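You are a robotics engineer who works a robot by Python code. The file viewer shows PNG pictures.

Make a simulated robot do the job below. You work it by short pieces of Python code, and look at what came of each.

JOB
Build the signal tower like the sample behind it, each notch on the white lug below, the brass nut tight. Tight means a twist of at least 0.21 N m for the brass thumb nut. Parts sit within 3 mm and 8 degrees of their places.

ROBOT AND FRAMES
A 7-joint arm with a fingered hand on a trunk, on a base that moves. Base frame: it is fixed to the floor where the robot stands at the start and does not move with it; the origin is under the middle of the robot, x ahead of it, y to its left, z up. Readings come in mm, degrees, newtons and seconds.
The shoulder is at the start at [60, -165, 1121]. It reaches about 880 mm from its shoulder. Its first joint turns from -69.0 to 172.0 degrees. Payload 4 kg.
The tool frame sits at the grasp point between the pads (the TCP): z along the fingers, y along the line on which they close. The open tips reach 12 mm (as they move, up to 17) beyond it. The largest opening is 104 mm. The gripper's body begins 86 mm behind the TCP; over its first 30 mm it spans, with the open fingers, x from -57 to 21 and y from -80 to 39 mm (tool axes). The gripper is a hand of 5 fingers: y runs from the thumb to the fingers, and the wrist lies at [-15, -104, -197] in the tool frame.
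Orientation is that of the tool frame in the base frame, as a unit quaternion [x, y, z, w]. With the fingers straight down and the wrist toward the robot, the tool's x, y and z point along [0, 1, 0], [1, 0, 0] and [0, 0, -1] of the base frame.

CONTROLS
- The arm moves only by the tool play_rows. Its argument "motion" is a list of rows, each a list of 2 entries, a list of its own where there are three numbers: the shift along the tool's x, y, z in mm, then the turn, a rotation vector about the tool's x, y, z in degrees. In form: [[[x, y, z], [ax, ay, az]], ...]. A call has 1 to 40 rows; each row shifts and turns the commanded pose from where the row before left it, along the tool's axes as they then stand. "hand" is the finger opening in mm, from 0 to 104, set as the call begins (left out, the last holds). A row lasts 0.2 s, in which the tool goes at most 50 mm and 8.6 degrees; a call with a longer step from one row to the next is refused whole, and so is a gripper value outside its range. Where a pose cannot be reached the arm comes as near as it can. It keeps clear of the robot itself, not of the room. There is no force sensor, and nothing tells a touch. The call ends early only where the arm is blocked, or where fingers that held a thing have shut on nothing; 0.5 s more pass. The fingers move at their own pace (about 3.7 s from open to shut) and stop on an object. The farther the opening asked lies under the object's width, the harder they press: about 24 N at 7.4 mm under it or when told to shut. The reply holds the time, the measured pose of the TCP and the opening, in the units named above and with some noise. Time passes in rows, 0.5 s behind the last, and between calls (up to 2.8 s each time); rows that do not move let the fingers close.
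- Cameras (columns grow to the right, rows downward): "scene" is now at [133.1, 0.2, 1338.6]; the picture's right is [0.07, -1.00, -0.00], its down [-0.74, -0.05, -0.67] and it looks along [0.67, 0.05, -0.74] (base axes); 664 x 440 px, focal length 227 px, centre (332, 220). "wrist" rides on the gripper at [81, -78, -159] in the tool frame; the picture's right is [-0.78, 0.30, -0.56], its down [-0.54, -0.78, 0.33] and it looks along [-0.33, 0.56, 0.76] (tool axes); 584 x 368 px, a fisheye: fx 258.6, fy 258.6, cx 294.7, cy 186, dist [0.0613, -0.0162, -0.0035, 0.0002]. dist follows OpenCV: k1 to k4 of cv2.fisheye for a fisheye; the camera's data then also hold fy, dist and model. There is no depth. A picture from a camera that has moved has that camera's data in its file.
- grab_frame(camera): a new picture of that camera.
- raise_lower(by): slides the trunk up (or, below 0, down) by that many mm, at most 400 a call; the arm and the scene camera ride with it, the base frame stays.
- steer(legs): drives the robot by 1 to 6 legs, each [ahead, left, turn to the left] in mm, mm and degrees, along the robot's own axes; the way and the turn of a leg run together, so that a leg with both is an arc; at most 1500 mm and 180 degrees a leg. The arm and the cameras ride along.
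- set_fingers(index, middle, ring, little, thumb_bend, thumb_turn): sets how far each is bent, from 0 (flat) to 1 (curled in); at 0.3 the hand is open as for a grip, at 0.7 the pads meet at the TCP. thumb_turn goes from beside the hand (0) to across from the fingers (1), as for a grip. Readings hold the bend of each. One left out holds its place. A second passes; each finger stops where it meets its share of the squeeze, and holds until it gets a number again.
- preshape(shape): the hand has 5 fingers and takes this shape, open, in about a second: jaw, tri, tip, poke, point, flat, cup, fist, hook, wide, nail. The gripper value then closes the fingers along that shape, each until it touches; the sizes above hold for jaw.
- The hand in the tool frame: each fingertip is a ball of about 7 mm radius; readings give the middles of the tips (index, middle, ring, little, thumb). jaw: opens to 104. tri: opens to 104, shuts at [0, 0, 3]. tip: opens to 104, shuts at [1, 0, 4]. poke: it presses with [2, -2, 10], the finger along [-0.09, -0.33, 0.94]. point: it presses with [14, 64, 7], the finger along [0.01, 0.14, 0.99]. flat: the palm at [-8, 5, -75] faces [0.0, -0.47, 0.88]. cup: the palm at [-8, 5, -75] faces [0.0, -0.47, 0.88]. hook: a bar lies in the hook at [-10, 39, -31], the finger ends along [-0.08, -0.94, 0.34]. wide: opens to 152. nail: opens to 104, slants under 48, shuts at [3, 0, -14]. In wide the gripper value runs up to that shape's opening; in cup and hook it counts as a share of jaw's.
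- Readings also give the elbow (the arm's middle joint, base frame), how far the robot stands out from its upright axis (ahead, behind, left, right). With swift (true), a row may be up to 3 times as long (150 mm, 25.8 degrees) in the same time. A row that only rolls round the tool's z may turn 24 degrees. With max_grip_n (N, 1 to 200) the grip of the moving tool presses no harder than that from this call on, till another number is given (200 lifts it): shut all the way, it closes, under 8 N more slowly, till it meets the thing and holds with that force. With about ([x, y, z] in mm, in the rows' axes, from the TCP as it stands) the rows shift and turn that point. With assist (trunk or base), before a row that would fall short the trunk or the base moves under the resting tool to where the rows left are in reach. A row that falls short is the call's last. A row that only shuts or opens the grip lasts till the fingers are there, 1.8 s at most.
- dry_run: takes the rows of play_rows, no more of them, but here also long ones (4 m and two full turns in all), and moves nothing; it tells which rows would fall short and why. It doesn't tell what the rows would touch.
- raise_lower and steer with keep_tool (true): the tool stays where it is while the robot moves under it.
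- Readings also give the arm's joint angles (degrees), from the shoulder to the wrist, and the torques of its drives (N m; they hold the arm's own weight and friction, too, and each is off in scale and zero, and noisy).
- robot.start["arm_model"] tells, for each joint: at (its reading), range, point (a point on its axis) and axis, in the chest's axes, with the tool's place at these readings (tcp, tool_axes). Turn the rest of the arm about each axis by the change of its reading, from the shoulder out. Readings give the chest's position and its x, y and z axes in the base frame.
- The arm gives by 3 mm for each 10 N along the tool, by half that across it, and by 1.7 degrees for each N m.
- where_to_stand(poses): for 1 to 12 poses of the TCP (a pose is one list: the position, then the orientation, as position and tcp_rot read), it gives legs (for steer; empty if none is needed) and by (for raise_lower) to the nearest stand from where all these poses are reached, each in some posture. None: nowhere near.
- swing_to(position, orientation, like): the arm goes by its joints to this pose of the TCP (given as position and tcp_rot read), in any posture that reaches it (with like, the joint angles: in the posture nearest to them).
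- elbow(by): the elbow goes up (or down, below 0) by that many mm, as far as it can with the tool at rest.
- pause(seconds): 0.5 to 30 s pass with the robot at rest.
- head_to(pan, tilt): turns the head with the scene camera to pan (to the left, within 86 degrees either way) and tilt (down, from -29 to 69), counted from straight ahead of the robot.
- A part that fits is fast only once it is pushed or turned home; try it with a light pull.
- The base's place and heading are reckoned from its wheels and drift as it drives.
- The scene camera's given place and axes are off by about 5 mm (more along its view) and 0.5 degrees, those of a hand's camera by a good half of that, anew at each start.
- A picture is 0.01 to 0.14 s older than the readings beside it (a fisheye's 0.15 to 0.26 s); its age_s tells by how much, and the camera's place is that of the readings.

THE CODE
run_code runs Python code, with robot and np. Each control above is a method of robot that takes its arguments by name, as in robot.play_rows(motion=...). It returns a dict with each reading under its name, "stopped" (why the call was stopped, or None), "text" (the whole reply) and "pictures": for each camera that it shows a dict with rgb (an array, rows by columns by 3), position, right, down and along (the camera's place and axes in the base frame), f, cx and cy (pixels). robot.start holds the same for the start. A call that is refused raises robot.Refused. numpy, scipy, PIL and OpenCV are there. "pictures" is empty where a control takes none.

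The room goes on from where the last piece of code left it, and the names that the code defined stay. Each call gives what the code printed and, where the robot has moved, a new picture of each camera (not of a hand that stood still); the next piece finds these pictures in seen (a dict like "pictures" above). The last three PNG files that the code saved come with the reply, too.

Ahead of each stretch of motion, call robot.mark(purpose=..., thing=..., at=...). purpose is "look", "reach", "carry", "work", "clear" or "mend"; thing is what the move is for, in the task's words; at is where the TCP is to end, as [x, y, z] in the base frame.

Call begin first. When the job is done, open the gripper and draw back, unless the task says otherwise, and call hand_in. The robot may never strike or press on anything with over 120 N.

Request:
begin()

```text
The code runs in /workdir/runs/start0.
time: 0.0
position: [482.2, -400.8, 1088.1]
tcp_rot: [0.707, 0.707, 0.0, -0.001]
width: 103.7
shape: jaw
bend: [0.3, 0.3, 0.3, 0.3, 0.3, 0.97]
fingertips: [[5.5, 58.1, 3.1], [-10.5, 59.4, 3.7], [-27.3, 58.7, -0.3], [-42.9, 57.0, -19.2], [0.0, -59.1, 2.6]]
joint angles: [7.0, 116.2, 0.9, 105.1, 107.0, -55.3, 17.0]
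joint torques: [5.45, 11.44, 4.35, -2.35, -0.05, 0.72, 0.04]
elbow: [60.4, -471.8, 1271.2]
trunk travel left (down, up): [-616.0, 294.0]
robot x, y, heading: [4.7, 0.4, -0.1]
stands out: [558.0, 240.0, 240.0, 548.0]
chest position: [0.6, -4.1, 1121.8]
chest axes: [[1.0, 0.0, -0.0013], [0.0, 1.0, 0.0038], [0.0013, -0.0038, 1.0]]
head pan, tilt: [3.7, 47.6]
at 0 s; pictures: scene, wrist
```

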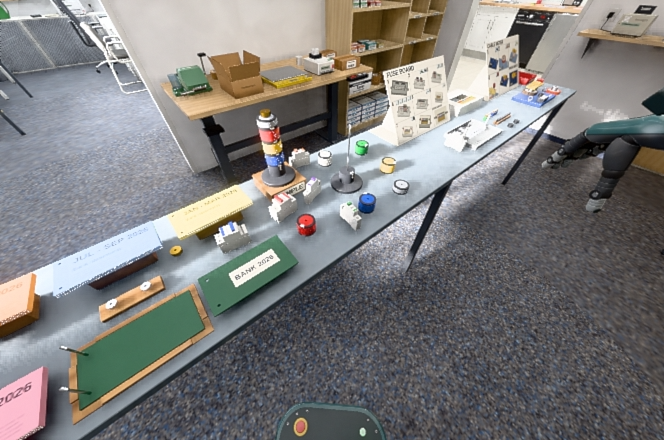

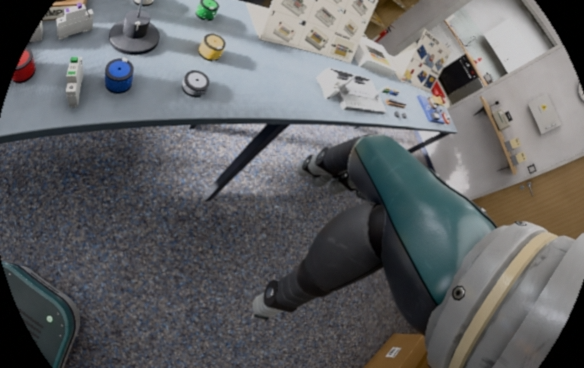

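```python
from PIL import Image
import cv2, json
print(robot.start.keys())
print({k:v for k,v in robot.start.items() if k not in('pictures','text')})
for c,p in robot.start['pictures'].items():
    print(c,{k:v for k,v in p.items() if k!='rgb'})
def crop(p,box,s,name):
    im=Image.fromarray(p['rgb'] if isinstance(p,dict) else p).crop(box)
    im=im.resize((im.width*s,im.height*s),Image.BICUBIC); im.save(name)
S0=robot.start['pictures']['scene'];W0=robot.start['pictures']['wrist']
crop(S0,(230,95,430,255),6,'a.png')
crop(W0,(0,0,260,130),4,'b.png')
crop(S0,(0,0,664,440),2,'c.png')
```

```text
dict_keys(['stopped', 'text', 'time', 'position', 'tcp_rot', 'width', 'shape', 'bend', 'fingertips', 'joint angles', 'joint torques', 'elbow', 'trunk travel left (down, up)', 'robot x, y, heading', 'stands out', 'chest position', 'chest axes', 'head pan, tilt', 'pictures', 'arm_model'])
{'stopped': None, 'time': 0.0, 'position': [482.2, -400.8, 1088.1], 'tcp_rot': [0.707, 0.707, 0.0, -0.001], 'width': 103.7, 'shape': 'jaw', 'bend': [0.3, 0.3, 0.3, 0.3, 0.3, 0.97], 'fingertips': [[5.5, 58.1, 3.1], [-10.5, 59.4, 3.7], [-27.3, 58.7, -0.3], [-42.9, 57.0, -19.2], [0.0, -59.1, 2.6]], 'joint angles': [7.0, 116.2, 0.9, 105.1, 107.0, -55.3, 17.0], 'joint torques': [5.45, 11.44, 4.35, -2.35, -0.05, 0.72, 0.04], 'elbow': [60.4, -471.8, 1271.2], 'trunk travel left (down, up)': [-616.0, 294.0], 'robot x, y, heading': [4.7, 0.4, -0.1], 'stands out': [558.0, 240.0, 240.0, 548.0], 'chest position': [0.6, -4.1, 1121.8], 'chest axes': [[1.0, 0.0, -0.0013], [0.0, 1.0, 0.0038], [0.0013, -0.0038, 1.0]], 'head pan, tilt': [3.7, 47.6], 'arm_model': {'at': [7.03, 116.15, 0.94, 105.06, 106.98, -55.32, 16.98], 'range': [[-66.0, 170.0], [-23.0, 147.0], [-147.0, 147.0], [2.0, 144.0], [-164.0, 164.0], [-115.0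, 115.0], [-172.0, 172.0]], 'point': [[58.5, -90.7, 0.3], [58.5, -160.7, 0.6], [53.0, -252.1, 45.6], [59.8, -465.2, 153.2], [163.3, -457.8, 164.4], [374.5, -405.5, 168.5], [407.7, -405.8, 124.7]], 'axis': [[0.0, -1.0, 0.0038], [-0.9923, -0.0005, -0.1236], [-0.0545, -0.8959, 0.4408], [-0.1272, 0.4441, 0.8869], [0.9705, 0.2403, 0.0189], [0.233, -0.9552, 0.1825], [0.6032, -0.0053, -0.7976]], 'slides': [False, False, False, False, False, False, False], 'tcp': [479.3, -391.8, -28.6], 'tool_axes': [[0.0, 1.0, -0.0066], [1.0, 0.0, 0.0017], [0.0017, -0.0066, -1.0]]}}
scene {'position': array([1.3310e+02, 2.0000e-01, 1.3386e+03]), 'right': array([ 0.0653, -0.9979, -0.0039]), 'down': array([-0.7376, -0.0456, -0.6736]), 'along': array([ 0.672 ,  0.0469, -0.739 ]), 'f': 226.7, 'cx': 332.0, 'cy': 220.0, 'age_s': 0.118}
wrist {'position': array([ 402.3, -319.9, 1246.2]), 'right': array([ 0.2958, -0.7771,  0.5555]), 'down': array([-0.7777, -0.5336, -0.3322]), 'along': array([ 0.5545, -0.3337, -0.7623]), 'f': 258.6, 'cx': 294.7, 'cy': 186.0, 'fy': 258.6, 'dist': array([ 0.0613, -0.0162, -0.0035,  0.0002]), 'model': 'fisheye', 'age_s': 0.165}
at 0 s; pictures: a.png, b.png, c.png
```

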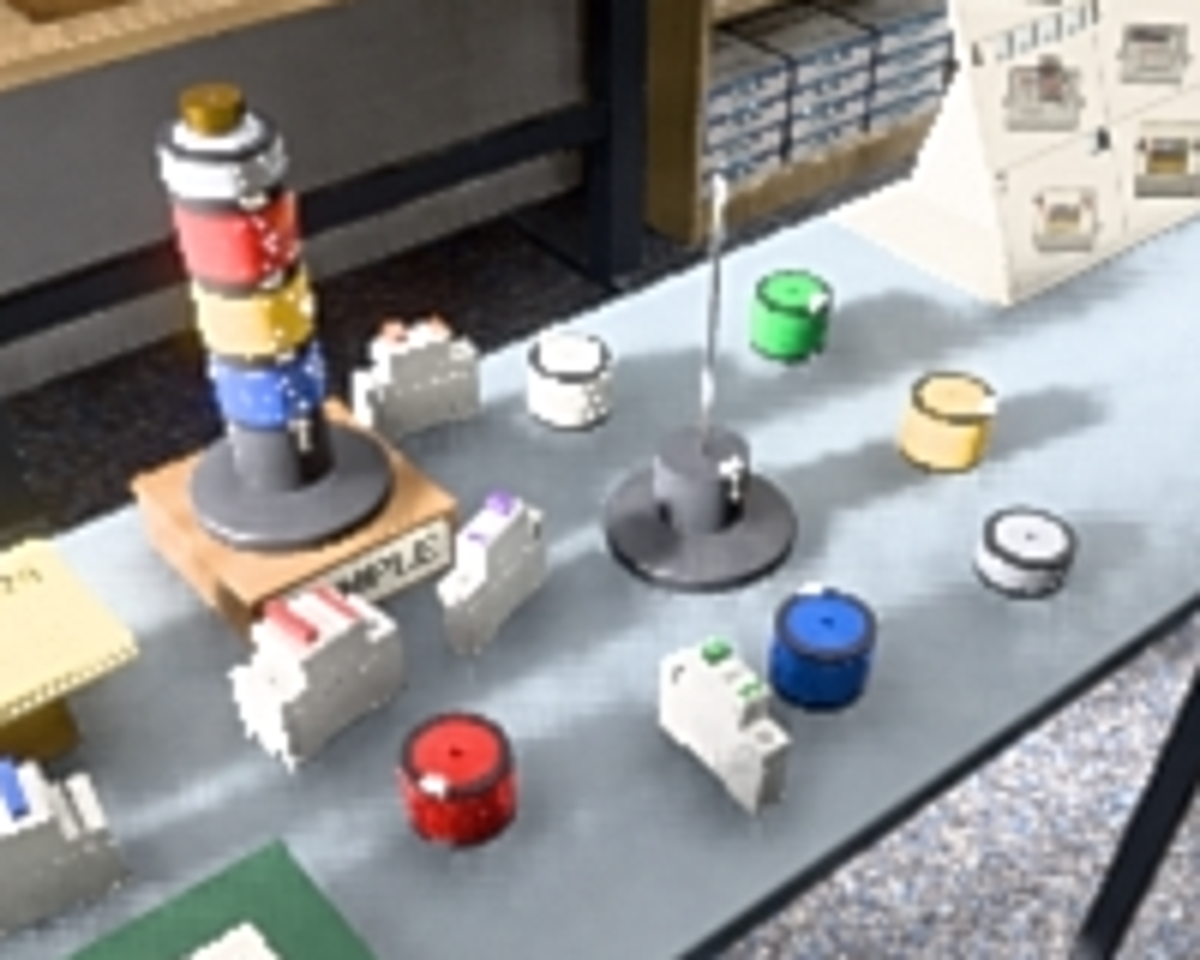

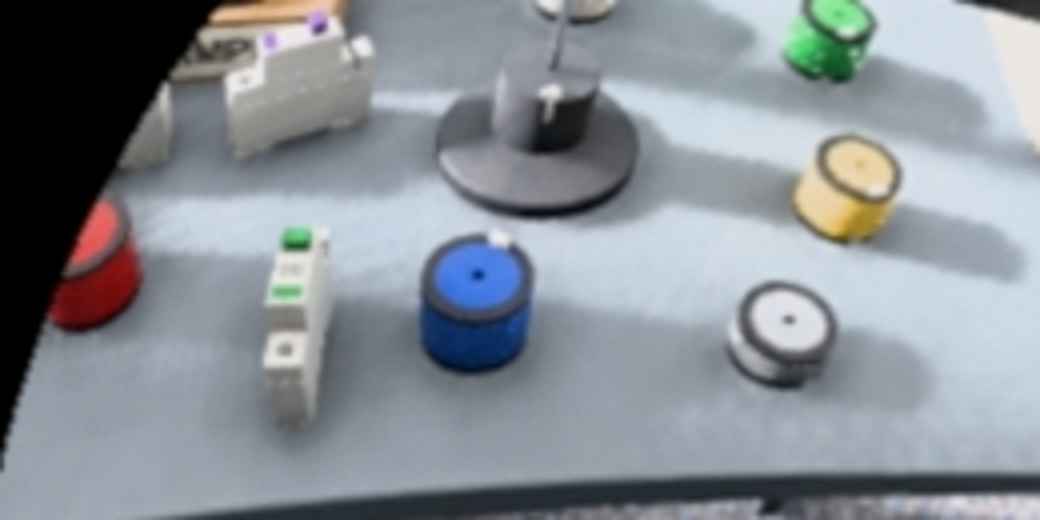

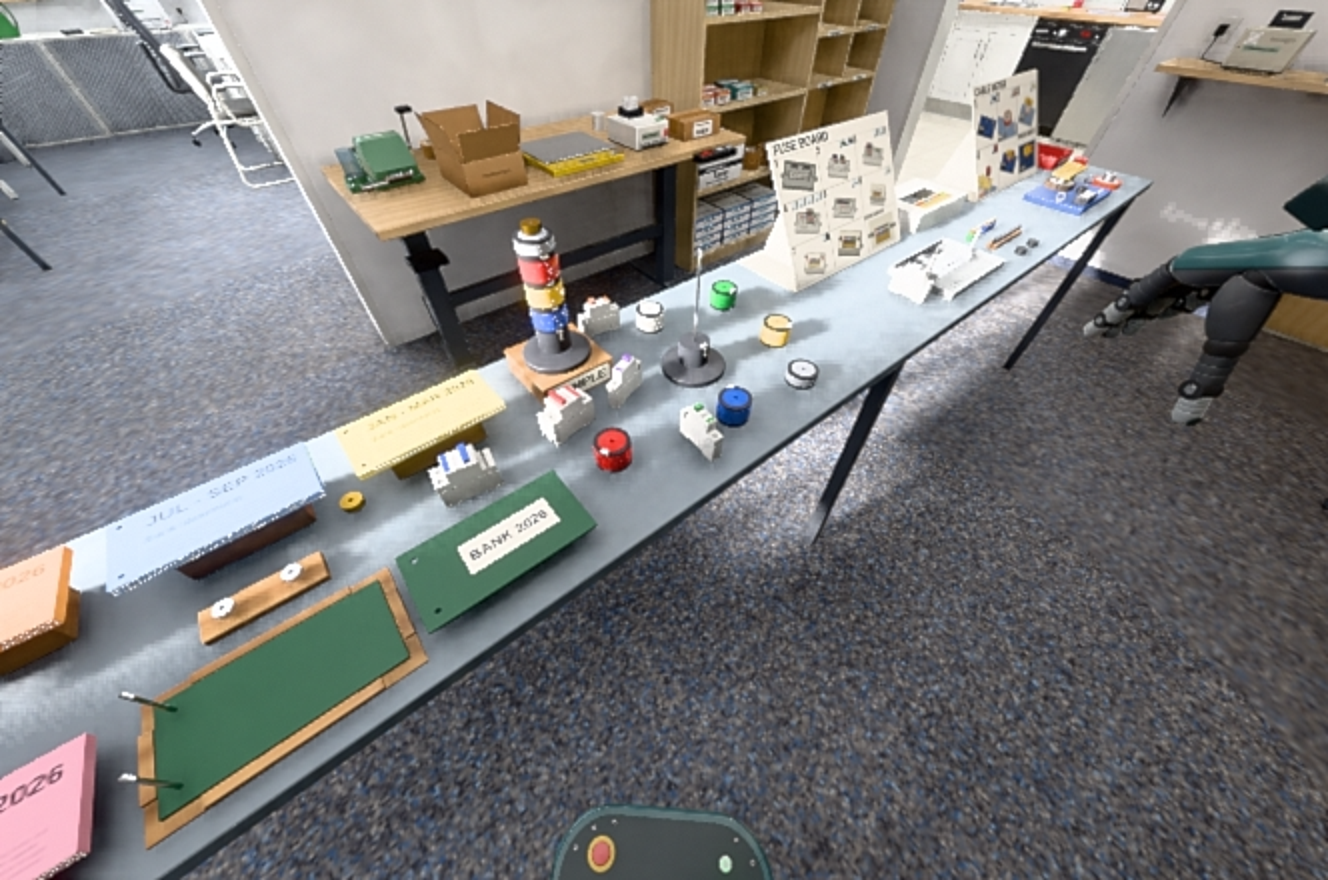

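```python
from scipy.spatial.transform import Rotation as Rot
from scipy.optimize import least_squares
np.set_printoptions(precision=2,suppress=True,linewidth=160)
def camR(p):
    R=np.stack([p['right'],p['down'],p['along']],1).astype(float)
    u,s,vt=np.linalg.svd(R); return u@vt
def ray(p,uv):
    uv=np.array(uv,float)
    if p.get('model')=='fisheye':
        x=(uv[0]-p['cx'])/p['f'];y=(uv[1]-p['cy'])/p['fy']
        td=np.hypot(x,y);k=p['dist'];t=td
        for i in range(20):
            t=t-(t*(1+k[0]*t**2+k[1]*t**4+k[2]*t**6+k[3]*t**8)-td)/(1+3*k[0]*t**2+5*k[1]*t**4+7*k[2]*t**6+9*k[3]*t**8)
        d=np.array([np.sin(t)*x/max(td,1e-9),np.sin(t)*y/max(td,1e-9),np.cos(t)])
    else:
        d=np.array([(uv[0]-p['cx'])/p['f'],(uv[1]-p['cy'])/p['f'],1]);d/=np.linalg.norm(d)
    return np.array(p['position'],float),camR(p)@d
def proj(p,X):
    X=np.array(X,float);q=(X-p['position'])@camR(p)
    if p.get('model')=='fisheye':
        r=np.hypot(q[...,0],q[...,1]);t=np.arctan2(r,q[...,2]);k=p['dist']
        td=t*(1+k[0]*t**2+k[1]*t**4+k[2]*t**6+k[3]*t**8)
        return np.stack([p['cx']+p['f']*td*q[...,0]/np.maximum(r,1e-9),p['cy']+p['fy']*td*q[...,1]/np.maximum(r,1e-9)],-1)
    return np.stack([p['cx']+p['f']*q[...,0]/q[...,2],p['cy']+p['f']*q[...,1]/q[...,2]],-1)
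def onz(p,uv,z):
    o,d=ray(p,uv);return o+d*(z-o[2])/d[2]
def tri(obs):
    A=np.zeros((3,3));b=np.zeros(3);rs=[ray(p,uv) for p,uv in obs]
    for o,d in rs:
        M=np.eye(3)-np.outer(d,d);A+=M;b+=M@o
    X=np.linalg.solve(A,b)
    return X,[round(float(np.linalg.norm(np.cross(X-o,d))),1) for o,d in rs]
sa=lambda x,y:(230+x/6,95+y/6)
wb=lambda x,y:(x/4,y/4)
for n,a,b in [('blue',(827,622),(478,274)),('cap',(1029,536),(789,319)),('yel',(954,394),(859,163)),('green',(795,290),(838,12)),('baserod',(703,450),(555,66)),('lug',(732,464),(550,95)),('grnbtn',(716,650),(297,238))]:
    print(n,tri([(S0,sa(*a)),(W0,wb(*b))]))
fs=[robot.grab_frame(camera='scene') for i in range(6)]
print(fs[0].keys()); print(fs[0]['text'])
```

```text
blue (array([692.08, -78.29, 837.89]), [1.7, 1.7])
cap (array([ 796.43, -205.69,  819.86]), [1.6, 1.6])
yel (array([ 914.87, -169.64,  840.3 ]), [1.4, 1.4])
green (array([1037.41,  -69.49,  842.61]), [1.3, 1.3])
baserod (array([821.78,  -7.52, 855.41]), [1.4, 1.4])
lug (array([799.26, -25.23, 859.7 ]), [0.7, 0.7])
grnbtn (array([631.88, -17.18, 869.47]), [1.1, 1.1])
dict_keys(['stopped', 'text', 'taken', 'pictures'])
taken
at 0 s; pictures: none, as the robot has not moved
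```

```python
def avg(cam,n=8):
    ps=[robot.grab_frame(camera=cam)['pictures'][cam] for i in range(n)]
    p=dict(ps[-1]);p['rgb']=np.mean([q['rgb'].astype(float) for q in ps],0).round().astype(np.uint8)
    for k in('position','right','down','along'): p[k]=np.mean([q[k] for q in ps],0)
    p['spread']=np.std([q['position'] for q in ps],0)
    return p
SA=avg('scene');WA=avg('wrist')
print(SA['spread'],WA['spread'])
for uv in [(85,440),(300,290),(450,182),(575,92)]: print('front',onz(S0,uv,800))
for uv in [(0,287),(165,216),(330,146),(372,130)]: print('back',onz(S0,uv,800))
for n,uv,z in [('nut',(176,249),812),('red',sa(457,752),838),('white',sa(570,352),838),('sample',sa(290,485),850),('base',sa(701,525),805)]: print(n,onz(S0,uv,z))
crop(SA,(245,100,325,210),10,'a.png')
crop(SA,(140,200,260,300),8,'b.png')
crop(WA,(0,0,260,130),5,'c.png')
```

```text
[0. 0. 0.] [0. 0. 0.]
front [ 88.51 422.94 800.  ]
front [380.66  99.02 800.  ]
front [ 844.47 -398.39  800.  ]
front [ 1852.55 -1479.49   800.  ]
back [340.13 863.66 800.  ]
back [606.76 582.31 800.  ]
back [1079.58   73.43  800.  ]
back [1246.57 -126.47  800.  ]
nut [474.17 466.1  812.  ]
red [582.2  108.85 838.  ]
white [951.58  84.32 838.  ]
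sample [777.42 235.29 850.  ]
base [811.56  -9.03 805.  ]
at 0 s; pictures: a.png, b.png, c.png
```

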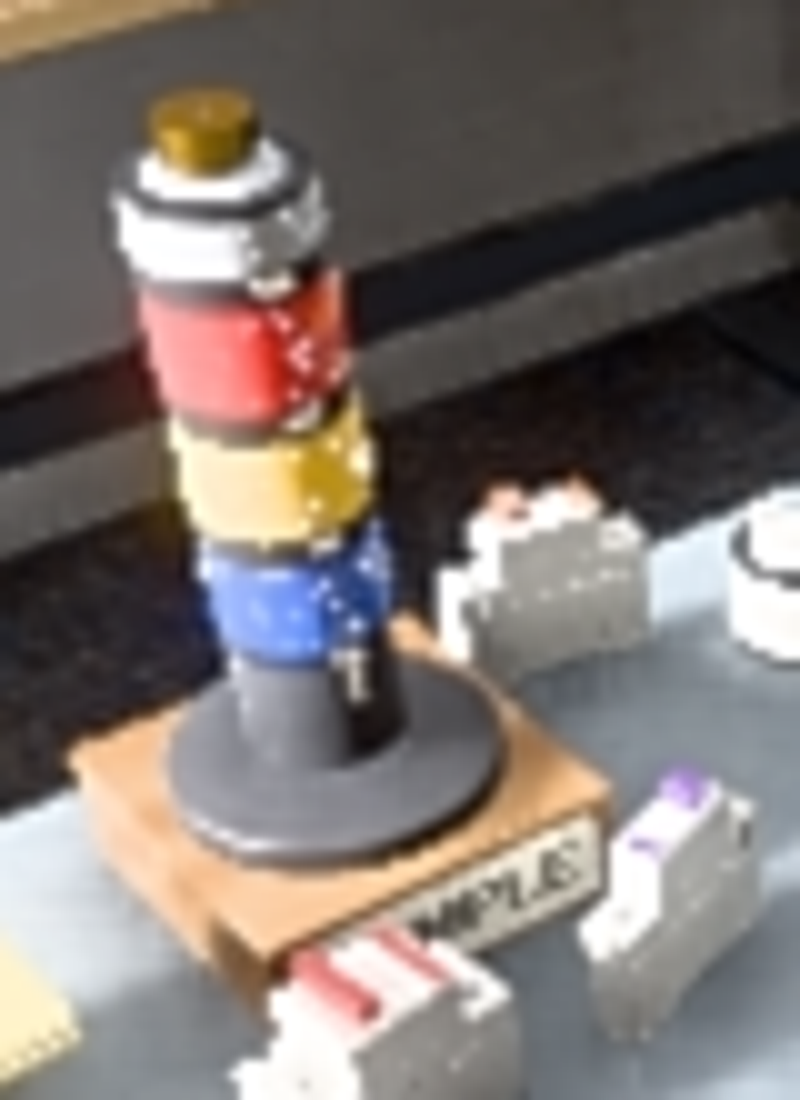

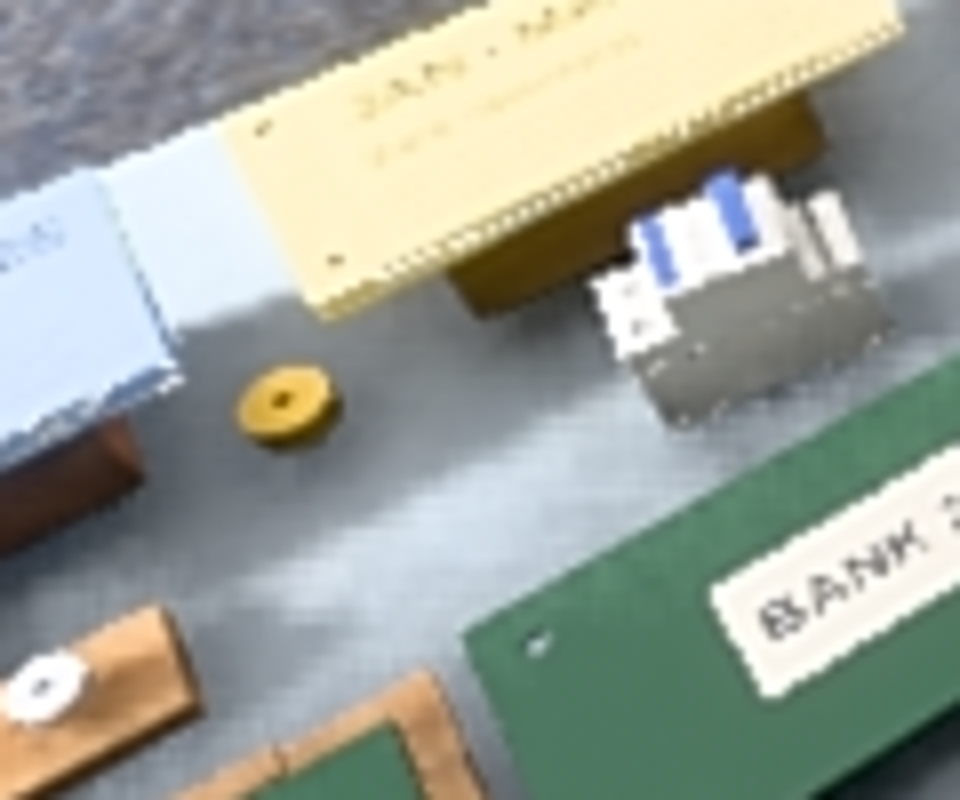

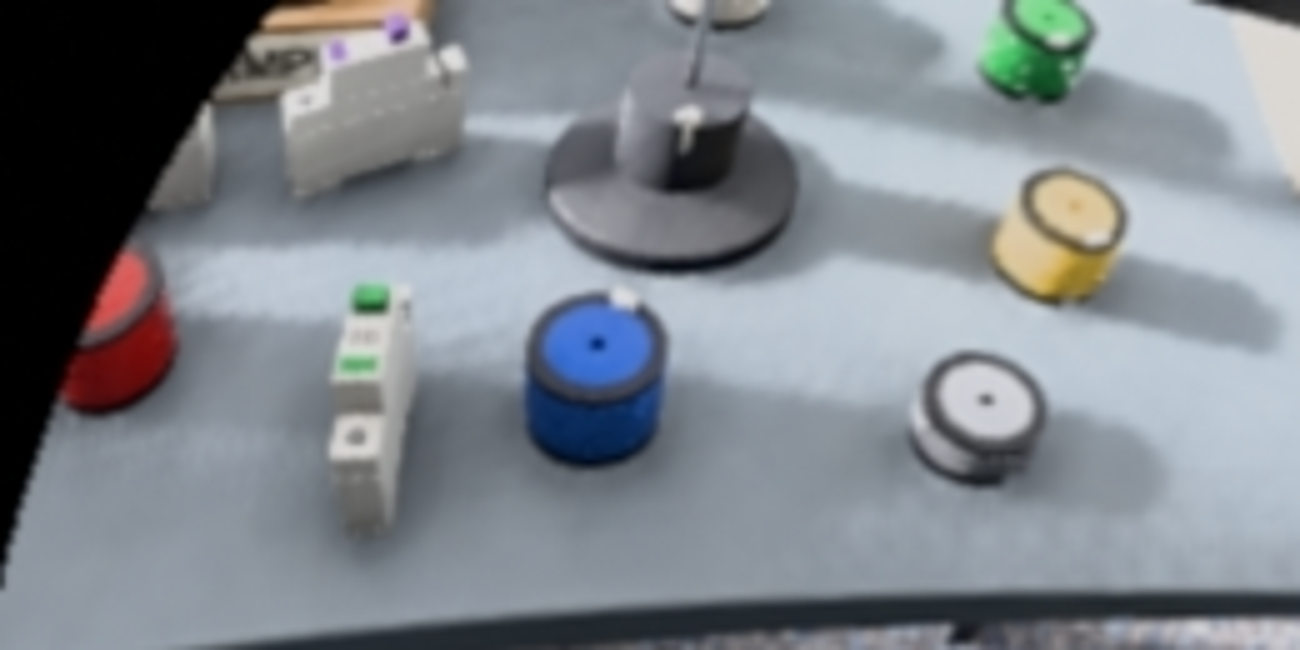

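```python
def online(p,uv,xy):
    o,d=ray(p,uv);s=((np.array(xy)-o[:2])@d[:2])/(d[:2]@d[:2]);return o+s*d
print('rod top',online(S0,sa(719,175),(821.8,-7.5)))
wc=lambda x,y:(x/5,y/5)
def ang(a,b): v=b-a;return np.degrees(np.arctan2(v[1],v[0])),np.hypot(v[0],v[1])
print('blue',ang(onz(W0,wc(597,343),838),onz(W0,wc(623,297),841)),ang(onz(S0,sa(827,622),838),onz(S0,sa(813,589),841)))
print('yel',ang(onz(W0,wc(1075,205),838),onz(W0,wc(1097,237),841)),ang(onz(S0,sa(954,394),838),onz(S0,sa(988,405),841)))
print('red',ang(onz(S0,sa(457,752),838),onz(S0,sa(433,785),841)))
print('cap',ang(onz(W0,wc(986,399),820),onz(W0,wc(1012,470),803)))
print('base',ang(onz(W0,wc(693,85),855),onz(W0,wc(688,116),858)))
print('leg',onz(S0,(405,275),0),onz(S0,(503,184),0))
print('basefront',[onz(S0,uv,250) for uv in [(277,438),(298,403),(360,407),(386,438)]])
AM=robot.start['arm_model']
AP=np.array(AM['point']);AA=np.array(AM['axis']);AA/=np.linalg.norm(AA,axis=1)[:,None];Q0=np.array(AM['at']);RG=np.array(AM['range'])
T0=np.array(AM['tcp']);R0=np.array(AM['tool_axes']).T
def rod_(a,t):
    K=np.array([[0,-a[2],a[1]],[a[2],0,-a[0]],[-a[1],a[0],0]]);return np.eye(3)+np.sin(t)*K+(1-np.cos(t))*K@K
def fk(q):
    R=np.eye(3);t=np.zeros(3);pts=[];axs=[]
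    for i in range(7):
        pts.append(R@AP[i]+t);axs.append(R@AA[i])
        Ri=rod_(AA[i],np.radians(q[i]-Q0[i]));t=t+R@(AP[i]-Ri@AP[i]);R=R@Ri
    return R@T0+t,R@R0,np.array(pts),np.array(axs)
print(fk(Q0)[:3])
print(fk([0,0,0,0,0,0,0]))
```

```text
rod top [ 821.79   -8.39 1022.05]
blue (np.float64(18.267889103874456), np.float64(23.895389595670302)) (np.float64(16.899819710130245), np.float64(24.44261288961697))
yel (np.float64(-124.13598106801649), np.float64(25.393607087183472)) (np.float64(-129.54399405740406), np.float64(25.22434170601206))
red (np.float64(162.38928604894764), np.float64(26.064401627509792))
cap (np.float64(-110.4921011869054), np.float64(28.49630885052846))
base (np.float64(-142.1398712529577), np.float64(26.55060826385291))
leg [ 894.57 -422.69    0.  ] [ 1900.44 -1472.32     0.  ]
basefront [array([ 91.35, 192.73, 250.  ]), array([189.8 , 135.79, 250.  ]), array([193.3 , -95.61, 250.  ]), array([ 116.04, -183.89,  250.  ])]
(array([ 479.3, -391.8,  -28.6]), array([[ 0.  ,  1.  ,  0.  ],
       [ 1.  ,  0.  , -0.01],
       [-0.01,  0.  , -1.  ]]), array([[  58.5,  -90.7,    0.3],
       [  58.5, -160.7,    0.6],
       [  53. , -252.1,   45.6],
       [  59.8, -465.2,  153.2],
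       [ 163.3, -457.8,  164.4],
       [ 374.5, -405.5,  168.5],
       [ 407.7, -405.8,  124.7]]))
(array([  24.36, -149.13, -879.91]), array([[-0. ,  0.8, -0.6],
       [ 1. , -0. , -0. ],
       [-0. , -0.6, -0.8]]), array([[  58.5 ,  -90.7 ,    0.3 ],
       [  58.5 , -160.7 ,    0.6 ],
       [  58.69, -161.12, -101.42],
       [  78.92, -161.96, -339.39],
       [  59.07, -162.42, -441.85],
       [  59.33, -163.26, -659.46],
       [  59.45, -163.5 , -714.42]]), array([[ 0., -1.,  0.],
       [-1., -0., -0.],
       [ 0., -0., -1.],
       [ 0., -1.,  0.],
       [ 0., -0., -1.],
       [ 0., -1.,  0.],
       [ 0., -0., -1.]]))
at 0 s; pictures: none, as the robot has not moved
```

```python
def Rz(a): return Rot.from_euler('z',a,degrees=True).as_matrix()
RD=np.array([[0,1,0],[1,0,0],[0,0,-1.]])
def Rtool(psi,a=0,b=0):
    # psi: heading of tool y; a: lean about tool y (up = (sin a,0,-cos a) in tool); b: lean about tool x
    return Rz(psi)@RD@Rot.from_euler('y',a,degrees=True).as_matrix()@Rot.from_euler('x',b,degrees=True).as_matrix()
print(Rtool(0,30).T@[0,0,1])
def ik(p,R,q,it=60):
    q=np.array(q,float);mid=RG.mean(1);half=(RG[:,1]-RG[:,0])/2
    for k in range(it):
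        t,Rc,pts,axs=fk(q)
        e=np.r_[(p-t)/300,Rot.from_matrix(R@Rc.T).as_rotvec()]
        J=np.vstack([np.cross(axs,t-pts).T/300,axs.T])
        Ji=J.T@np.linalg.inv(J@J.T+1e-4*np.eye(6))
        g=-((q-mid)/half)**7*0.3*(k<it-8)
        dq=Ji@e+(np.eye(7)-Ji@J)@g
        dq*=min(1,0.3/max(np.abs(dq).max(),1e-9))
        q=np.clip(q+np.degrees(dq),RG[:,0],RG[:,1])
    t,Rc,pts,axs=fk(q)
    err=np.linalg.norm(p-t)+300*np.linalg.norm(Rot.from_matrix(R@Rc.T).as_rotvec())
    return q,err,pts
import time
t0=time.time()
for name,(x,y,z) in [('blue',(400,-120,820-1122)),('top',(540,-160,1050-1122)),('low',(540,-160,880-1122))]:
    print(name)
    for sg in(1,-1):
        q=Q0.copy()
        for psi in range(0,181*sg,20*sg):
            q,err,pts=ik(np.array([x,y,z]),Rtool(psi,30),q)
            if err>3:break
            print(psi,q.round(),pts[3].round(),pts[5].round())
print(time.time()-t0)
```

```text
[ 0.5   0.   -0.87]
blue
0 [ -1.  64. -21. 136.  42. -51.  64.] [  74. -463. -156.] [ 296. -232. -139.]
20 [ 12.  69. -31. 127.  72. -43.  32.] [ 102. -475. -122.] [ 340. -261. -139.]
40 [ 21.  64. -34. 117.  93. -55.   0.] [ 132. -461. -143.] [ 392. -273. -139.]
60 [ 31.  57. -39. 107. 103. -71. -19.] [ 175. -439. -158.] [ 444. -266. -139.]
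80 [ 47.  53. -56.  98. 111. -81. -35.] [ 226. -422. -138.] [ 492. -242. -139.]
100 [ 63.  48. -75.  91. 119. -88. -51.] [ 277. -400. -103.] [ 528. -203. -139.]
120 [ 75.  41. -91.  86. 123. -94. -66.] [ 319. -368.  -70.] [ 549. -155. -139.]
140 [  83.   33. -103.   84.  124.  -98.  -81.] [ 350. -331.  -41.] [ 552. -102. -139.]
160 [  88.   27. -112.   86.  122. -101.  -93.] [ 371. -296.  -15.] [ 536.  -51. -139.]
180 [  93.   21. -118.   91.  118. -102. -105.] [ 382. -266.    8.] [ 504.   -8. -139.]
0 [ -1.  64. -21. 136.  42. -51.  64.] [  74. -463. -156.] [ 296. -232. -139.]
-20 [ -4.  54. -22. 143.  19. -69.  85.] [  64. -431. -207.] [ 264. -189. -139.]
top
0 [-33. 120.  35. 112. 108. -33.  50.] [ 173. -447.  145.] [ 436. -272.   91.]
20 [-46. 119.  48. 100. 133. -43.  10.] [ 197. -449.  116.] [ 480. -301.   91.]
40 [-56. 124.  56.  87. 148. -58. -17.] [ 235. -433.  105.] [ 532. -313.   91.]
60 [-64. 132.  62.  73. 155. -76. -36.] [ 278. -401.  100.] [ 584. -306.   91.]
0 [-33. 120.  35. 112. 108. -33.  50.] [ 173. -447.  145.] [ 436. -272.   91.]
-20 [-30. 123.  35. 120.  79. -40.  96.] [ 171. -439.  162.] [ 404. -229.   91.]
-40 [-36. 127.  44. 125.  68. -59. 125.] [ 197. -424.  166.] [ 388. -178.   91.]
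-60 [-43. 134.  52. 124.  69. -78. 146.] [ 236. -393.  175.] [ 391. -125.   91.]
-80 [-48. 143.  57. 118.  76. -93. 163.] [ 274. -352.  182.] [412. -77.  91.]
low
0 [-52. 127.  24. 112.  52.  -8.  99.] [ 236. -427.  118.] [ 436. -272.  -79.]
20 [-51. 137.  15. 101.  24.  19. 119.] [ 266. -390.  143.] [ 480. -301.  -79.]
40 [-59. 139.  22.  88.  10.  40. 119.] [ 290. -380.  121.] [ 532. -313.  -79.]
0 [-52. 127.  24. 112.  52.  -8.  99.] [ 236. -427.  118.] [ 436. -272.  -79.]
-20 [-55. 126.  30. 121.  31. -32. 134.] [ 237. -430.  108.] [ 404. -229.  -79.]
-40 [-60. 131.  36. 125.  33. -55. 151.] [ 265. -411.  105.] [ 388. -178.  -79.]
-60 [-65. 138.  44. 124.  43. -75. 166.] [ 302. -378.   98.] [ 391. -125.  -79.]
0.47466278076171875
at 0 s; pictures: none, as the robot has not moved
```

```python
Rx=lambda a:Rot.from_euler('x',a,degrees=True).as_matrix()
Ry=lambda a:Rot.from_euler('y',a,degrees=True).as_matrix()
SH=np.array([58.5,-160.7,0.6]);RT0=fk([0]*7)[1];WT=np.array([-15,-104,-197.])
_q4=np.linspace(7,160,600);_d=np.array([np.linalg.norm(np.array([20,0,-340])+Ry(-a)@[-20,0,-320]) for a in _q4])
wrap=lambda a:(a+180)%360-180
def iks(p,R,step=5):
    W=p+R@WT-SH;d=np.linalg.norm(W)
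    if d>_d[0] or d<_d[-1]: return []
    q4=np.interp(-d,-_d,_q4);w0=np.array([20,0,-340])+Ry(-q4)@[-20,0,-320]
    a=np.cross(w0,W);Rb=rod_(a/np.linalg.norm(a),np.arctan2(np.linalg.norm(a),w0@W))
    R03=Rot.from_rotvec(np.outer(np.radians(np.arange(0,360,step)),W/d)).as_matrix()@Rb
    e=-Rot.from_matrix(R03).as_euler('YXZ',degrees=True)
    R47=np.transpose(R03@Ry(-q4),(0,2,1))@R@RT0.T
    w=-Rot.from_matrix(R47).as_euler('ZYZ',degrees=True)
    out=[]
    for i in range(len(e)):
        for s in (e[i],np.array([wrap(e[i,0]+180),wrap(180-e[i,1]),wrap(e[i,2]+180)])):
            for v in (w[i],np.array([wrap(w[i,0]+180),-w[i,1],wrap(w[i,2]+180)])):
                q=np.r_[s,q4,v];m=min((q-RG[:,0]).min(),(RG[:,1]-q).min())
                if m>0: out.append((m,q,SH+R03[i]@[20,0,-340]))
    return sorted(out,key=lambda o:-o[0])
CH=np.array([0.6,-4.1,1121.8])
for psi in (-50,-60,-70,-80,-90):
    o=iks(np.array([692,-78,828])-CH,Rtool(psi,30),10)
    print(psi)
    for m,q,e in sorted(o,key=lambda o:o[2][2]): print('   ',round(m),q.round(),e.round())
```

```text
11 [  34.   -7.  -13.   84.  153.   82. -100.] [ 264. -117. -268.]
    10 [ 33. -13.  -6.  84. -33. -79.  74.] [ 255.  -82. -266.]
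    10 [  33.  -13.   -6.   84.  147.   79. -106.] [ 255.  -82. -266.]
    23 [ 36.  -0. -21.  84. -20. -85.  87.] [ 273. -152. -263.]
    4 [ 36.  -0. -21.  84. 160.  85. -93.] [ 273. -152. -263.]
    4 [ 33. -19.   2.  84. -39. -75.  68.] [ 249.  -48. -258.]
    4 [  33.  -19.    2.   84.  141.   75. -112.] [ 249.  -48. -258.]
    28 [ 39.   6. -28.  84. -14. -87.  93.] [ 284. -185. -253.]
    27 [ 42.  11. -37.  84.  -7. -88. 100.] [ 296. -215. -237.]
    27 [ 47.  16. -45.  84.   0. -88. 107.] [ 309. -241. -216.]
    27 [ 52.  20. -54.  84.   7. -88. 114.] [ 321. -263. -191.]
    28 [ 58.  24. -64.  84.  14. -87. 121.] [ 333. -280. -161.]
    30 [ 65.  26. -75.  84.  21. -85. 127.] [ 345. -292. -129.]
    5 [  65.   26.  -75.   84. -159.   85.  -53.] [ 345. -292. -129.]
    33 [ 72.  27. -85.  84.  28. -82. 133.] [ 355. -297.  -95.]
    12 [  72.   27.  -85.   84. -152.   82.  -47.] [ 355. -297.  -95.]
    33 [ 79.  27. -96.  84.  34. -78. 139.] [ 365. -297.  -61.]
    18 [  79.   27.  -96.   84. -146.   78.  -41.] [ 365. -297.  -61.]
    27 [  86.   26. -107.   84.   40.  -74.  145.] [ 372. -290.  -26.]
    24 [  86.   26. -107.   84. -140.   74.  -35.] [ 372. -290.  -26.]
    29 [  93.   23. -117.   84. -135.   69.  -29.] [ 378. -278.    7.]
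    21 [  93.   23. -117.   84.   45.  -69.  151.] [ 378. -278.    7.]
    20 [  99.   20. -127.   84. -130.   64.  -24.] [ 382. -260.   38.]
    16 [  99.   20. -127.   84.   50.  -64.  156.] [ 382. -260.   38.]
    11 [ 104.   15. -136.   84.   55.  -59.  160.] [ 384. -237.   66.]
    11 [ 104.   15. -136.   84. -125.   59.  -20.] [ 384. -237.   66.]
    2 [ 108.   10. -145.   84.   60.  -53.  165.] [ 384. -210.   89.]
    2 [ 108.   10. -145.   84. -120.   53.  -15.] [ 384. -210.   89.]
-70
    13 [ 36. -10. -14.  80. -35. -86.  89.] [ 270. -100. -259.]
    13 [ 36. -10. -14.  80. 145.  86. -91.] [ 270. -100. -259.]
    7 [ 35. -16.  -6.  80. -42. -82.  84.] [ 261.  -67. -257.]
    7 [ 35. -16.  -6.  80. 138.  82. -96.] [ 261.  -67. -257.]
    19 [ 38.  -4. -21.  80. -28. -89.  95.] [ 281. -132. -256.]
    12 [ 38.  -4. -21.  80. 152.  89. -85.] [ 281. -132. -256.]
    1 [ 34. -22.   2.  80. -48. -77.  79.] [ 253.  -34. -248.]
    1 [  34.  -22.    2.   80.  132.   77. -101.] [ 253.  -34. -248.]
    23 [ 40.   2. -29.  80. -20. -92. 101.] [ 292. -163. -247.]
    4 [ 40.   2. -29.  80. 160.  92. -79.] [ 292. -163. -247.]
    21 [ 44.   7. -37.  80. -12. -94. 108.] [ 305. -192. -233.]
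    20 [ 48.  12. -46.  80.  -4. -95. 114.] [ 317. -217. -213.]
    20 [ 53.  16. -55.  80.   4. -95. 121.] [ 330. -239. -190.]
    21 [ 59.  19. -64.  80.  12. -94. 127.] [ 342. -256. -162.]
    23 [ 65.  21. -74.  80.  20. -92. 134.] [ 354. -267. -132.]
    4 [  65.   21.  -74.   80. -160.   92.  -46.] [ 354. -267. -132.]
    25 [ 71.  23. -84.  80.  27. -90. 140.] [ 364. -273. -100.]
    11 [  71.   23.  -84.   80. -153.   90.  -40.] [ 364. -273. -100.]
    26 [ 78.  23. -95.  80.  35. -86. 146.] [ 373. -273.  -66.]
    19 [  78.   23.  -95.   80. -145.   86.  -34.] [ 373. -273.  -66.]
    25 [  85.   22. -105.   80. -139.   82.  -29.] [ 380. -267.  -33.]
    21 [  85.   22. -105.   80.   41.  -82.  151.] [ 380. -267.  -33.]
    32 [  91.   19. -115.   80. -132.   77.  -24.] [ 385. -256.   -1.]
    16 [  91.   19. -115.   80.   48.  -77.  156.] [ 385. -256.   -1.]
    22 [  97.   16. -125.   80. -126.   72.  -20.] [ 389. -240.   29.]
    12 [  97.   16. -125.   80.   54.  -72.  160.] [ 389. -240.   29.]
    13 [ 102.   12. -134.   80. -119.   67.  -16.] [ 389. -219.   56.]
    8 [ 102.   12. -134.   80.   61.  -67.  164.] [ 389. -219.   56.]
    5 [ 106.    8. -142.   80.   67.  -61.  167.] [ 388. -194.   79.]
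    5 [ 106.    8. -142.   80. -113.   61.  -13.] [ 388. -194.   79.]
-80
    11 [ 38. -12. -14.  75. -42. -90.  99.] [ 279.  -83. -247.]
    11 [ 38. -12. -14.  75. 138.  90. -81.] [ 279.  -83. -247.]
    16 [ 40.  -7. -21.  75. -34. -94. 104.] [ 290. -113. -245.]
    16 [ 40.  -7. -21.  75. 146.  94. -76.] [ 290. -113. -245.]
    5 [ 37. -18.  -6.  75. -49. -86.  94.] [ 270.  -52. -244.]
    5 [ 37. -18.  -6.  75. 131.  86. -86.] [ 270.  -52. -244.]
    18 [ 43.  -2. -29.  75. -25. -97. 109.] [ 302. -142. -237.]
    9 [ 43.  -2. -29.  75. 155.  97. -71.] [ 302. -142. -237.]
    16 [ 46.   3. -37.  75. -17. -99. 115.] [ 314. -169. -225.]
    1 [ 46.   3. -37.  75. 163.  99. -65.] [ 314. -169. -225.]
    14 [  50.    8.  -46.   75.   -8. -101.  121.] [ 326. -193. -207.]
    14 [  54.   12.  -55.   75.    1. -101.  127.] [ 339. -213. -186.]
    15 [  60.   15.  -64.   75.   10. -100.  134.] [ 351. -229. -160.]
    16 [ 65.  17. -74.  75.  19. -99. 140.] [ 362. -240. -132.]
    3 [  65.   17.  -74.   75. -161.   99.  -40.] [ 362. -240. -132.]
    19 [ 71.  18. -84.  75.  28. -96. 146.] [ 372. -246. -102.]
    12 [  71.   18.  -84.   75. -152.   96.  -34.] [ 372. -246. -102.]
    21 [ 78.  18. -94.  75.  36. -93. 151.] [ 380. -247.  -71.]
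    20 [  78.   18.  -94.   75. -144.   93.  -29.] [ 380. -247.  -71.]
    26 [  84.   17. -103.   75. -136.   89.  -24.] [ 387. -242.  -40.]
    16 [  84.   17. -103.   75.   44.  -89.  156.] [ 387. -242.  -40.]
    31 [  90.   15. -113.   75. -129.   84.  -20.] [ 391. -233.  -10.]
    12 [  90.   15. -113.   75.   51.  -84.  160.] [ 391. -233.  -10.]
    24 [  95.   13. -123.   75. -121.   79.  -16.] [ 394. -218.   19.]
    8 [  95.   13. -123.   75.   59.  -79.  164.] [ 394. -218.   19.]
    15 [ 100.    9. -132.   75. -114.   74.  -13.] [ 394. -199.   44.]
    5 [ 100.    9. -132.   75.   66.  -74.  167.] [ 394. -199.   44.]
    7 [ 104.    5. -140.   75. -107.   68.  -11.] [ 392. -176.   67.]
    3 [ 104.    5. -140.   75.   73.  -68.  169.] [ 392. -176.   67.]
-90
    8 [ 42. -15. -13.  68. -47. -94. 108.] [ 291.  -68. -230.]
    8 [ 42. -15. -13.  68. 133.  94. -72.] [ 291.  -68. -230.]
    13 [ 43. -10. -21.  68. -38. -98. 112.] [ 301.  -95. -229.]
    13 [ 43. -10. -21.  68. 142.  98. -68.] [ 301.  -95. -229.]
    2 [ 41. -21.  -4.  68. -55. -90. 104.] [ 282.  -40. -226.]
    2 [ 41. -21.  -4.  68. 125.  90. -76.] [ 282.  -40. -226.]
    14 [  46.   -5.  -29.   68.  -29. -101.  117.] [ 312. -121. -223.]
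    13 [ 46.  -5. -29.  68. 151. 101. -63.] [ 312. -121. -223.]
    11 [  49.   -1.  -37.   68.  -20. -104.  122.] [ 324. -145. -212.]
    4 [ 49.  -1. -37.  68. 160. 104. -58.] [ 324. -145. -212.]
    10 [  52.    3.  -46.   68.  -10. -105.  128.] [ 336. -167. -197.]
    9 [  56.    7.  -54.   68.   -1. -106.  134.] [ 348. -186. -178.]
    10 [  61.   10.  -64.   68.    9. -105.  140.] [ 359. -201. -155.]
    11 [  66.   12.  -73.   68.   19. -104.  146.] [ 369. -211. -130.]
    3 [  66.   12.  -73.   68. -161.  104.  -34.] [ 369. -211. -130.]
    13 [  72.   13.  -82.   68.   28. -102.  151.] [ 378. -217. -103.]
    12 [  72.   13.  -82.   68. -152.  102.  -29.] [ 378. -217. -103.]
    16 [  77.   13.  -92.   68. -143.   99.  -24.] [ 385. -219.  -75.]
    16 [ 77.  13. -92.  68.  37. -99. 156.] [ 385. -219.  -75.]
    20 [  83.   13. -102.   68. -134.   95.  -20.] [ 391. -215.  -47.]
    12 [  83.   13. -102.   68.   46.  -95.  160.] [ 391. -215.  -47.]
    25 [  88.   11. -111.   68. -126.   90.  -16.] [ 395. -207.  -19.]
    8 [  88.   11. -111.   68.   54.  -90.  164.] [ 395. -207.  -19.]
    26 [  93.    9. -121.   68. -117.   86.  -13.] [ 397. -195.    7.]
    5 [  93.    9. -121.   68.   63.  -86.  167.] [ 397. -195.    7.]
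    17 [  97.    6. -130.   68. -110.   80.  -11.] [ 397. -178.   31.]
    3 [  97.    6. -130.   68.   70.  -80.  169.] [ 397. -178.   31.]
    9 [ 101.    2. -138.   68. -102.   75.   -9.] [ 395. -158.   52.]
    1 [ 101.    2. -138.   68.   78.  -75.  171.] [ 395. -158.   52.]
    0 [ 104.   -3. -147.   68.  -94.   69.   -8.] [ 391. -135.   69.]
    0 [ 104.   -3. -147.   68.   86.  -69.  172.] [ 391. -135.   69.]
at 0 s; pictures: none, as the robot has not moved
```

```python
def best(p,R,st,zc):
    Rr=Rz(st[2]);o=iks(Rr.T@(np.array(p)-[st[0],st[1],zc]),Rr.T@R,10)
    o=[a for a in o if a[1][5]<0 and a[2][2]+zc>930]
    return o[0] if o else (0,np.zeros(7),np.zeros(3))
for zc in (1122,1060):
  for st in [(90,-480,0),(90,-560,0),(130,-480,0),(130,-560,0),(130,-400,0),(130,-400,-20)]:
    for pp in (90,70):
        L=[((596,-563,1065),pp,30),((596,-563,880),pp,30),((555,-747,825),pp+13,30),((501,-316,825),pp-58,30),((443,-692,815),pp+30,10)]
        print(zc,st,pp,[round(best(p,Rtool(ps,a),st,zc)[0]) for p,ps,a in L],'nut',[round(best((596,-563,1020),Rtool(ps,0),st,zc)[0]) for ps in range(-60,181,30)] if pp==90 else '')
Nv=np.array([.733,.68]);Lv=np.array([-.68,.733])
nl=lambda X:np.array([X[:2]@Nv,X[:2]@Lv,X[2]])
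print(nl(onz(S0,(398,146),798)),nl(onz(S0,(369,131),798)),nl(onz(S0,(450,121),798)))
```

```text
1122 (90, -480, 0) 90 [19, 30, 20, 30, 36] nut [20, 27, 23, 27, 36, 38, 26, 15, 9]
1122 (90, -480, 0) 70 [30, 40, 25, 23, 33] nut 
1122 (90, -560, 0) 90 [23, 33, 26, 37, 33] nut [21, 30, 28, 29, 37, 46, 29, 17, 9]
1122 (90, -560, 0) 70 [35, 46, 31, 34, 28] nut 
1122 (130, -480, 0) 90 [19, 32, 24, 23, 28] nut [20, 20, 16, 19, 27, 39, 30, 18, 12]
1122 (130, -480, 0) 70 [29, 42, 28, 17, 25] nut 
1122 (130, -560, 0) 90 [24, 36, 27, 32, 25] nut [23, 27, 21, 21, 28, 40, 33, 20, 12]
1122 (130, -560, 0) 70 [36, 49, 34, 28, 20] nut 
1122 (130, -400, 0) 90 [16, 29, 18, 16, 33] nut [18, 16, 15, 20, 30, 37, 25, 16, 11]
1122 (130, -400, 0) 70 [24, 36, 23, 10, 33] nut 
1122 (130, -400, -20) 90 [11, 22, 12, 28, 31] nut [28, 28, 26, 31, 42, 37, 22, 12, 7]
1122 (130, -400, -20) 70 [24, 35, 18, 20, 36] nut 
1060 (90, -480, 0) 90 [14, 27, 16, 26, 31] nut [21, 28, 28, 31, 40, 34, 21, 9, 2]
1060 (90, -480, 0) 70 [26, 37, 23, 20, 30] nut 
1060 (90, -560, 0) 90 [18, 31, 22, 35, 30] nut [23, 28, 32, 33, 41, 40, 24, 11, 2]
1060 (90, -560, 0) 70 [31, 42, 28, 30, 25] nut 
1060 (130, -480, 0) 90 [15, 28, 21, 19, 25] nut [21, 24, 20, 23, 32, 36, 25, 13, 5]
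1060 (130, -480, 0) 70 [25, 38, 24, 13, 22] nut 
1060 (130, -560, 0) 90 [19, 32, 24, 29, 22] nut [24, 27, 25, 26, 32, 41, 28, 15, 6]
1060 (130, -560, 0) 70 [31, 45, 31, 25, 17] nut 
1060 (130, -400, 0) 90 [12, 25, 14, 12, 26] nut [17, 21, 19, 24, 34, 32, 20, 10, 4]
1060 (130, -400, 0) 70 [20, 32, 21, 5, 31] nut 
1060 (130, -400, -20) 90 [8, 19, 9, 24, 27] nut [28, 32, 30, 35, 46, 32, 17, 6, 1]
1060 (130, -400, -20) 70 [20, 32, 15, 16, 32] nut 
[ 645.77 -922.94  798.  ] [ 832.57 -924.25  798.  ] [  637.05 -1337.39   798.  ]
at 0 s; pictures: none, as the robot has not moved
```

```python
from scipy.spatial.transform import Slerp
from scipy.ndimage import gaussian_filter1d
class St: pass
st=St();st.p=np.array(robot.start['position']);st.R=RD.copy();st.r=robot.start
LOG=[]
def pose(r): return np.array(r['position'],float),Rot.from_quat(r['tcp_rot']).as_matrix()
def show(r):
    st.r=r;p,R=pose(r)
    print('t',r['time'],'stopped',r['stopped'],'p',p,'dp',p-st.p,'dr',Rot.from_matrix(R@st.R.T).as_rotvec(degrees=True),'w',r['width'])
    print('  q',r['joint angles'],'tq',r['joint torques'],'elb',r['elbow'],'chest',r['chest position'],'xyh',r['robot x, y, heading'])
    return r
def path(wps,v=35,w=7.5,rnd=0.0,ease=True):
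    P=[st.p]+[np.array(a[0],float) for a in wps];Rs=[st.R]+[a[1] for a in wps]
    c=[0]
    for i in range(len(wps)):
        c.append(c[-1]+max(np.linalg.norm(P[i+1]-P[i])/v,np.degrees(Rot.from_matrix(Rs[i].T@Rs[i+1]).magnitude())/w,1e-3))
    c=np.array(c);s=np.linspace(0,c[-1],801)
    PP=np.stack([np.interp(s,c,np.array(P)[:,k]) for k in range(3)],1)
    if rnd>0:
        ext=np.vstack([2*PP[0]-PP[:0:-1],PP,2*PP[-1]-PP[-2::-1]])
        PP=gaussian_filter1d(ext,rnd/c[-1]*800,axis=0)[800:1601]
    sl=Slerp(c,Rot.from_matrix(Rs))
    n=int(np.ceil(c[-1]+(1 if ease and c[-1]>1 else 0)))
    wt=np.ones(n)
    if ease and n>2: wt[0]=wt[-1]=.5
    u=np.minimum(np.cumsum(wt)/wt.sum()*c[-1],c[-1])
    return [(np.array([np.interp(x,s,PP[:,k]) for k in range(3)]),sl(x).as_matrix()) for x in u]
def torows(ps):
    p,R=st.p,st.R;rows=[]
    for q,S in ps:
        rows.append([[float(x) for x in R.T@(q-p)],[float(x) for x in Rot.from_matrix(R.T@S).as_rotvec(degrees=True)]]);p,R=q,S
    return rows
def play(ps,**k):
    r=robot.play_rows(motion=torows(ps),**k);st.p,st.R=ps[-1][0].copy(),ps[-1][1].copy();show(r)
    if r['stopped']: print(r['text'])
    return r
def dry(ps): print(robot.dry_run(motion=torows(ps))['text'])
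V={}
def snap(name,n=6):
    V[name]=dict(w=avg('wrist',n),s=avg('scene',n),r=st.r,cp=st.p.copy(),cR=st.R.copy());return V[name]
V['0']=dict(w=WA,s=SA,r=robot.start,cp=st.p.copy(),cR=st.R.copy())
Rb=Rtool(-80,30)
print(robot.dry_run(motion=torows(path([((590,-200,1020),Rtool(-45,18)),((655,-85,915),Rb),((688,-79,832),Rb)])))['text'])
robot.mark(purpose='reach',thing='blue module',at=[688,-79,832])
r=robot.preshape(shape='tri');print(r['text'])
```

```text
would fall short: row 11, 12, 13, 14, 15, 16 (row 11: joint 1, 2 at its end (1 is at the shoulder); short by 13.0 mm and 3.0 degrees; another posture of the arm reaches the last pose; with assist the robot looks for a place from which the rows are in reach)
fingertips at the last pose, as now bent (base frame): [[704.0, -133.0, 833.0], [690.0, -136.0, 824.0], [673.0, -139.0, 819.0], [651.0, -141.0, 828.0], [678.0, -19.0, 831.0]]
time: 0.9
position: [482.1, -401.1, 1088.3]
tcp_rot: [0.707, 0.707, 0.0, -0.001]
width: 102.3
shape: tri
bend: [0.31, 0.3, 0.92, 0.92, 0.3, 0.97]
fingertips: [[8.1, 58.0, 3.8], [-9.1, 58.4, 3.9], [-25.1, -6.2, -49.9], [-36.3, -9.3, -55.4], [0.0, -59.1, 2.6]]
joint angles: [7.0, 116.1, 1.0, 104.9, 107.1, -55.4, 16.9]
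joint torques: [5.64, 11.89, 4.27, -1.98, -0.04, 0.7, 0.0]
elbow: [62.3, -466.7, 1270.5]
trunk travel left (down, up): [-616.0, 294.0]
robot x, y, heading: [4.7, 0.4, -0.1]
stands out: [558.0, 240.0, 240.0, 548.0]
chest position: [0.5, -4.1, 1121.8]
chest axes: [[1.0, 0.0, -0.0013], [0.0, 1.0, 0.0038], [0.0013, -0.0038, 1.0]]
head pan, tilt: [3.7, 47.6]
at 1 s; pictures: scene, wrist
```

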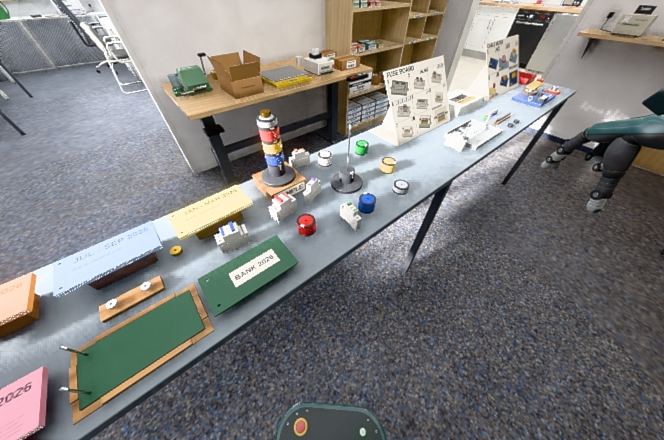

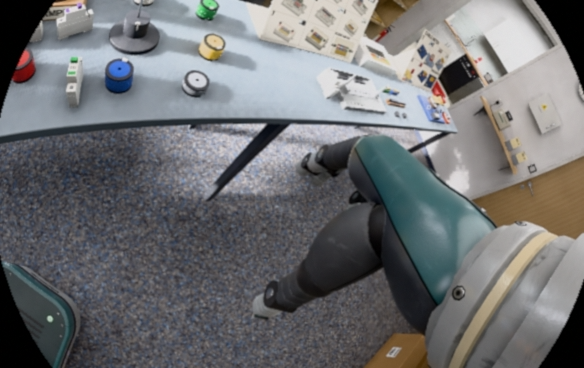

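```python
p1=np.array([610,-170,980.]);R1=Rtool(-45,22)
o=[a for a in iks(p1-CH,R1,10) if a[1][5]<0]
for m,q,e in sorted(o,key=lambda o:o[2][2]): print('   ',round(m),q.round(),e.round())
qa=np.array(r['joint angles']);qb=o[0][1]
for s in np.linspace(0,1,7):
    t,R,pts,_=fk(qa+(qb-qa)*s);print((t+CH).round(),(pts[3]+CH).round(),(pts[5]+CH).round(),R[:,2])
```

```text
5 [  43.   -1.   -0.  109.  -14. -110.   43.] [ 303. -156. -236.]
    3 [  43.    7.   -7.  109.   -5. -112.   52.] [ 304. -200. -233.]
    7 [  43.   -9.    6.  109.  -22. -108.   35.] [ 302. -111. -232.]
    3 [  44.   15.  -13.  109.    4. -112.   61.] [ 303. -244. -221.]
    7 [  44.  -16.   12.  109.  -30. -104.   27.] [ 301.  -68. -220.]
    5 [  47.   22.  -20.  109.   12. -110.   70.] [ 302. -284. -203.]
    7 [  50.   30.  -28.  109.   21. -108.   79.] [ 301. -321. -177.]
    10 [  55.   36.  -37.  109.   28. -105.   87.] [ 299. -353. -146.]
    15 [  62.   42.  -47.  109.   35. -100.   94.] [ 296. -379. -110.]
    20 [ 71.  47. -59. 109.  42. -95. 100.] [ 293. -398.  -69.]
    26 [ 82.  50. -74. 109.  48. -89. 106.] [ 290. -409.  -26.]
    32 [ 94.  51. -89. 109.  53. -83. 112.] [ 286. -414.   18.]
    35 [ 107.   50. -105.  109.   57.  -76.  117.] [ 282. -410.   62.]
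    27 [ 118.   47. -120.  109.   61.  -69.  121.] [ 278. -399.  105.]
    4 [-62. 133.  60. 109.  61. -69. 121.] [ 278. -399.  105.]
    15 [ 127.   43. -132.  109.   65.  -61.  125.] [ 275. -380.  146.]
    10 [-53. 137.  48. 109.  65. -61. 125.] [ 275. -380.  146.]
    4 [ 134.   37. -143.  109.   69.  -53.  129.] [ 271. -355.  183.]
    4 [-46. 143.  37. 109.  69. -53. 129.] [ 271. -355.  183.]
[ 480. -396. 1094.] [  61. -469. 1275.] [ 375. -410. 1291.] [ 0. -0. -1.]
[ 465. -425. 1037.] [  43. -494. 1208.] [ 360. -453. 1233.] [ 0.    0.22 -0.98]
[ 478. -401.  979.] [  63. -505. 1145.] [ 377. -447. 1173.] [ 0.01  0.41 -0.91]
[ 511. -340.  942.] [ 113. -501. 1103.] [ 415. -398. 1135.] [ 0.01  0.51 -0.86]
[ 547. -266.  931.] [ 178. -483. 1096.] [ 452. -320. 1126.] [ 0.02  0.51 -0.86]
[ 580. -204.  944.] [ 240. -453. 1125.] [ 473. -233. 1138.] [ 0.1   0.43 -0.9 ]
[ 611. -170.  981.] [ 283. -414. 1185.] [ 474. -158. 1157.] [ 0.27  0.26 -0.93]
at 1 s; pictures: none, as the robot has not moved
```

```python
def swing(p,R,like=None):
    k={} if like is None else dict(like=[float(x) for x in like])
    r=robot.swing_to(position=[float(x) for x in p],orientation=[float(x) for x in Rot.from_matrix(R).as_quat()],**k)
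    st.p,st.R=np.array(p,float),R.copy();return show(r)
swing(p1,R1,[94,51,-89,109,53,-83,112])
v=snap('1');crop(v['w'],(0,0,584,368),2,'a.png')
```

```text
t 4.8 stopped None p [ 609.9 -169.9  981.2] dp [-0.1  0.1  1.2] dr [ 0.27  0.27 -0.  ] w 101.8
  q [91.3, 51.0, -84.8, 109.4, 51.9, -85.6, 110.5] tq [11.66, -1.72, 4.45, 0.13, -0.7, -0.01, -0.01] elb [289.3, -417.8, 1127.5] chest [3.8, -3.4, 1119.7] xyh [4.7, 0.4, -0.1]
at 5 s; pictures: scene, wrist, a.png
```

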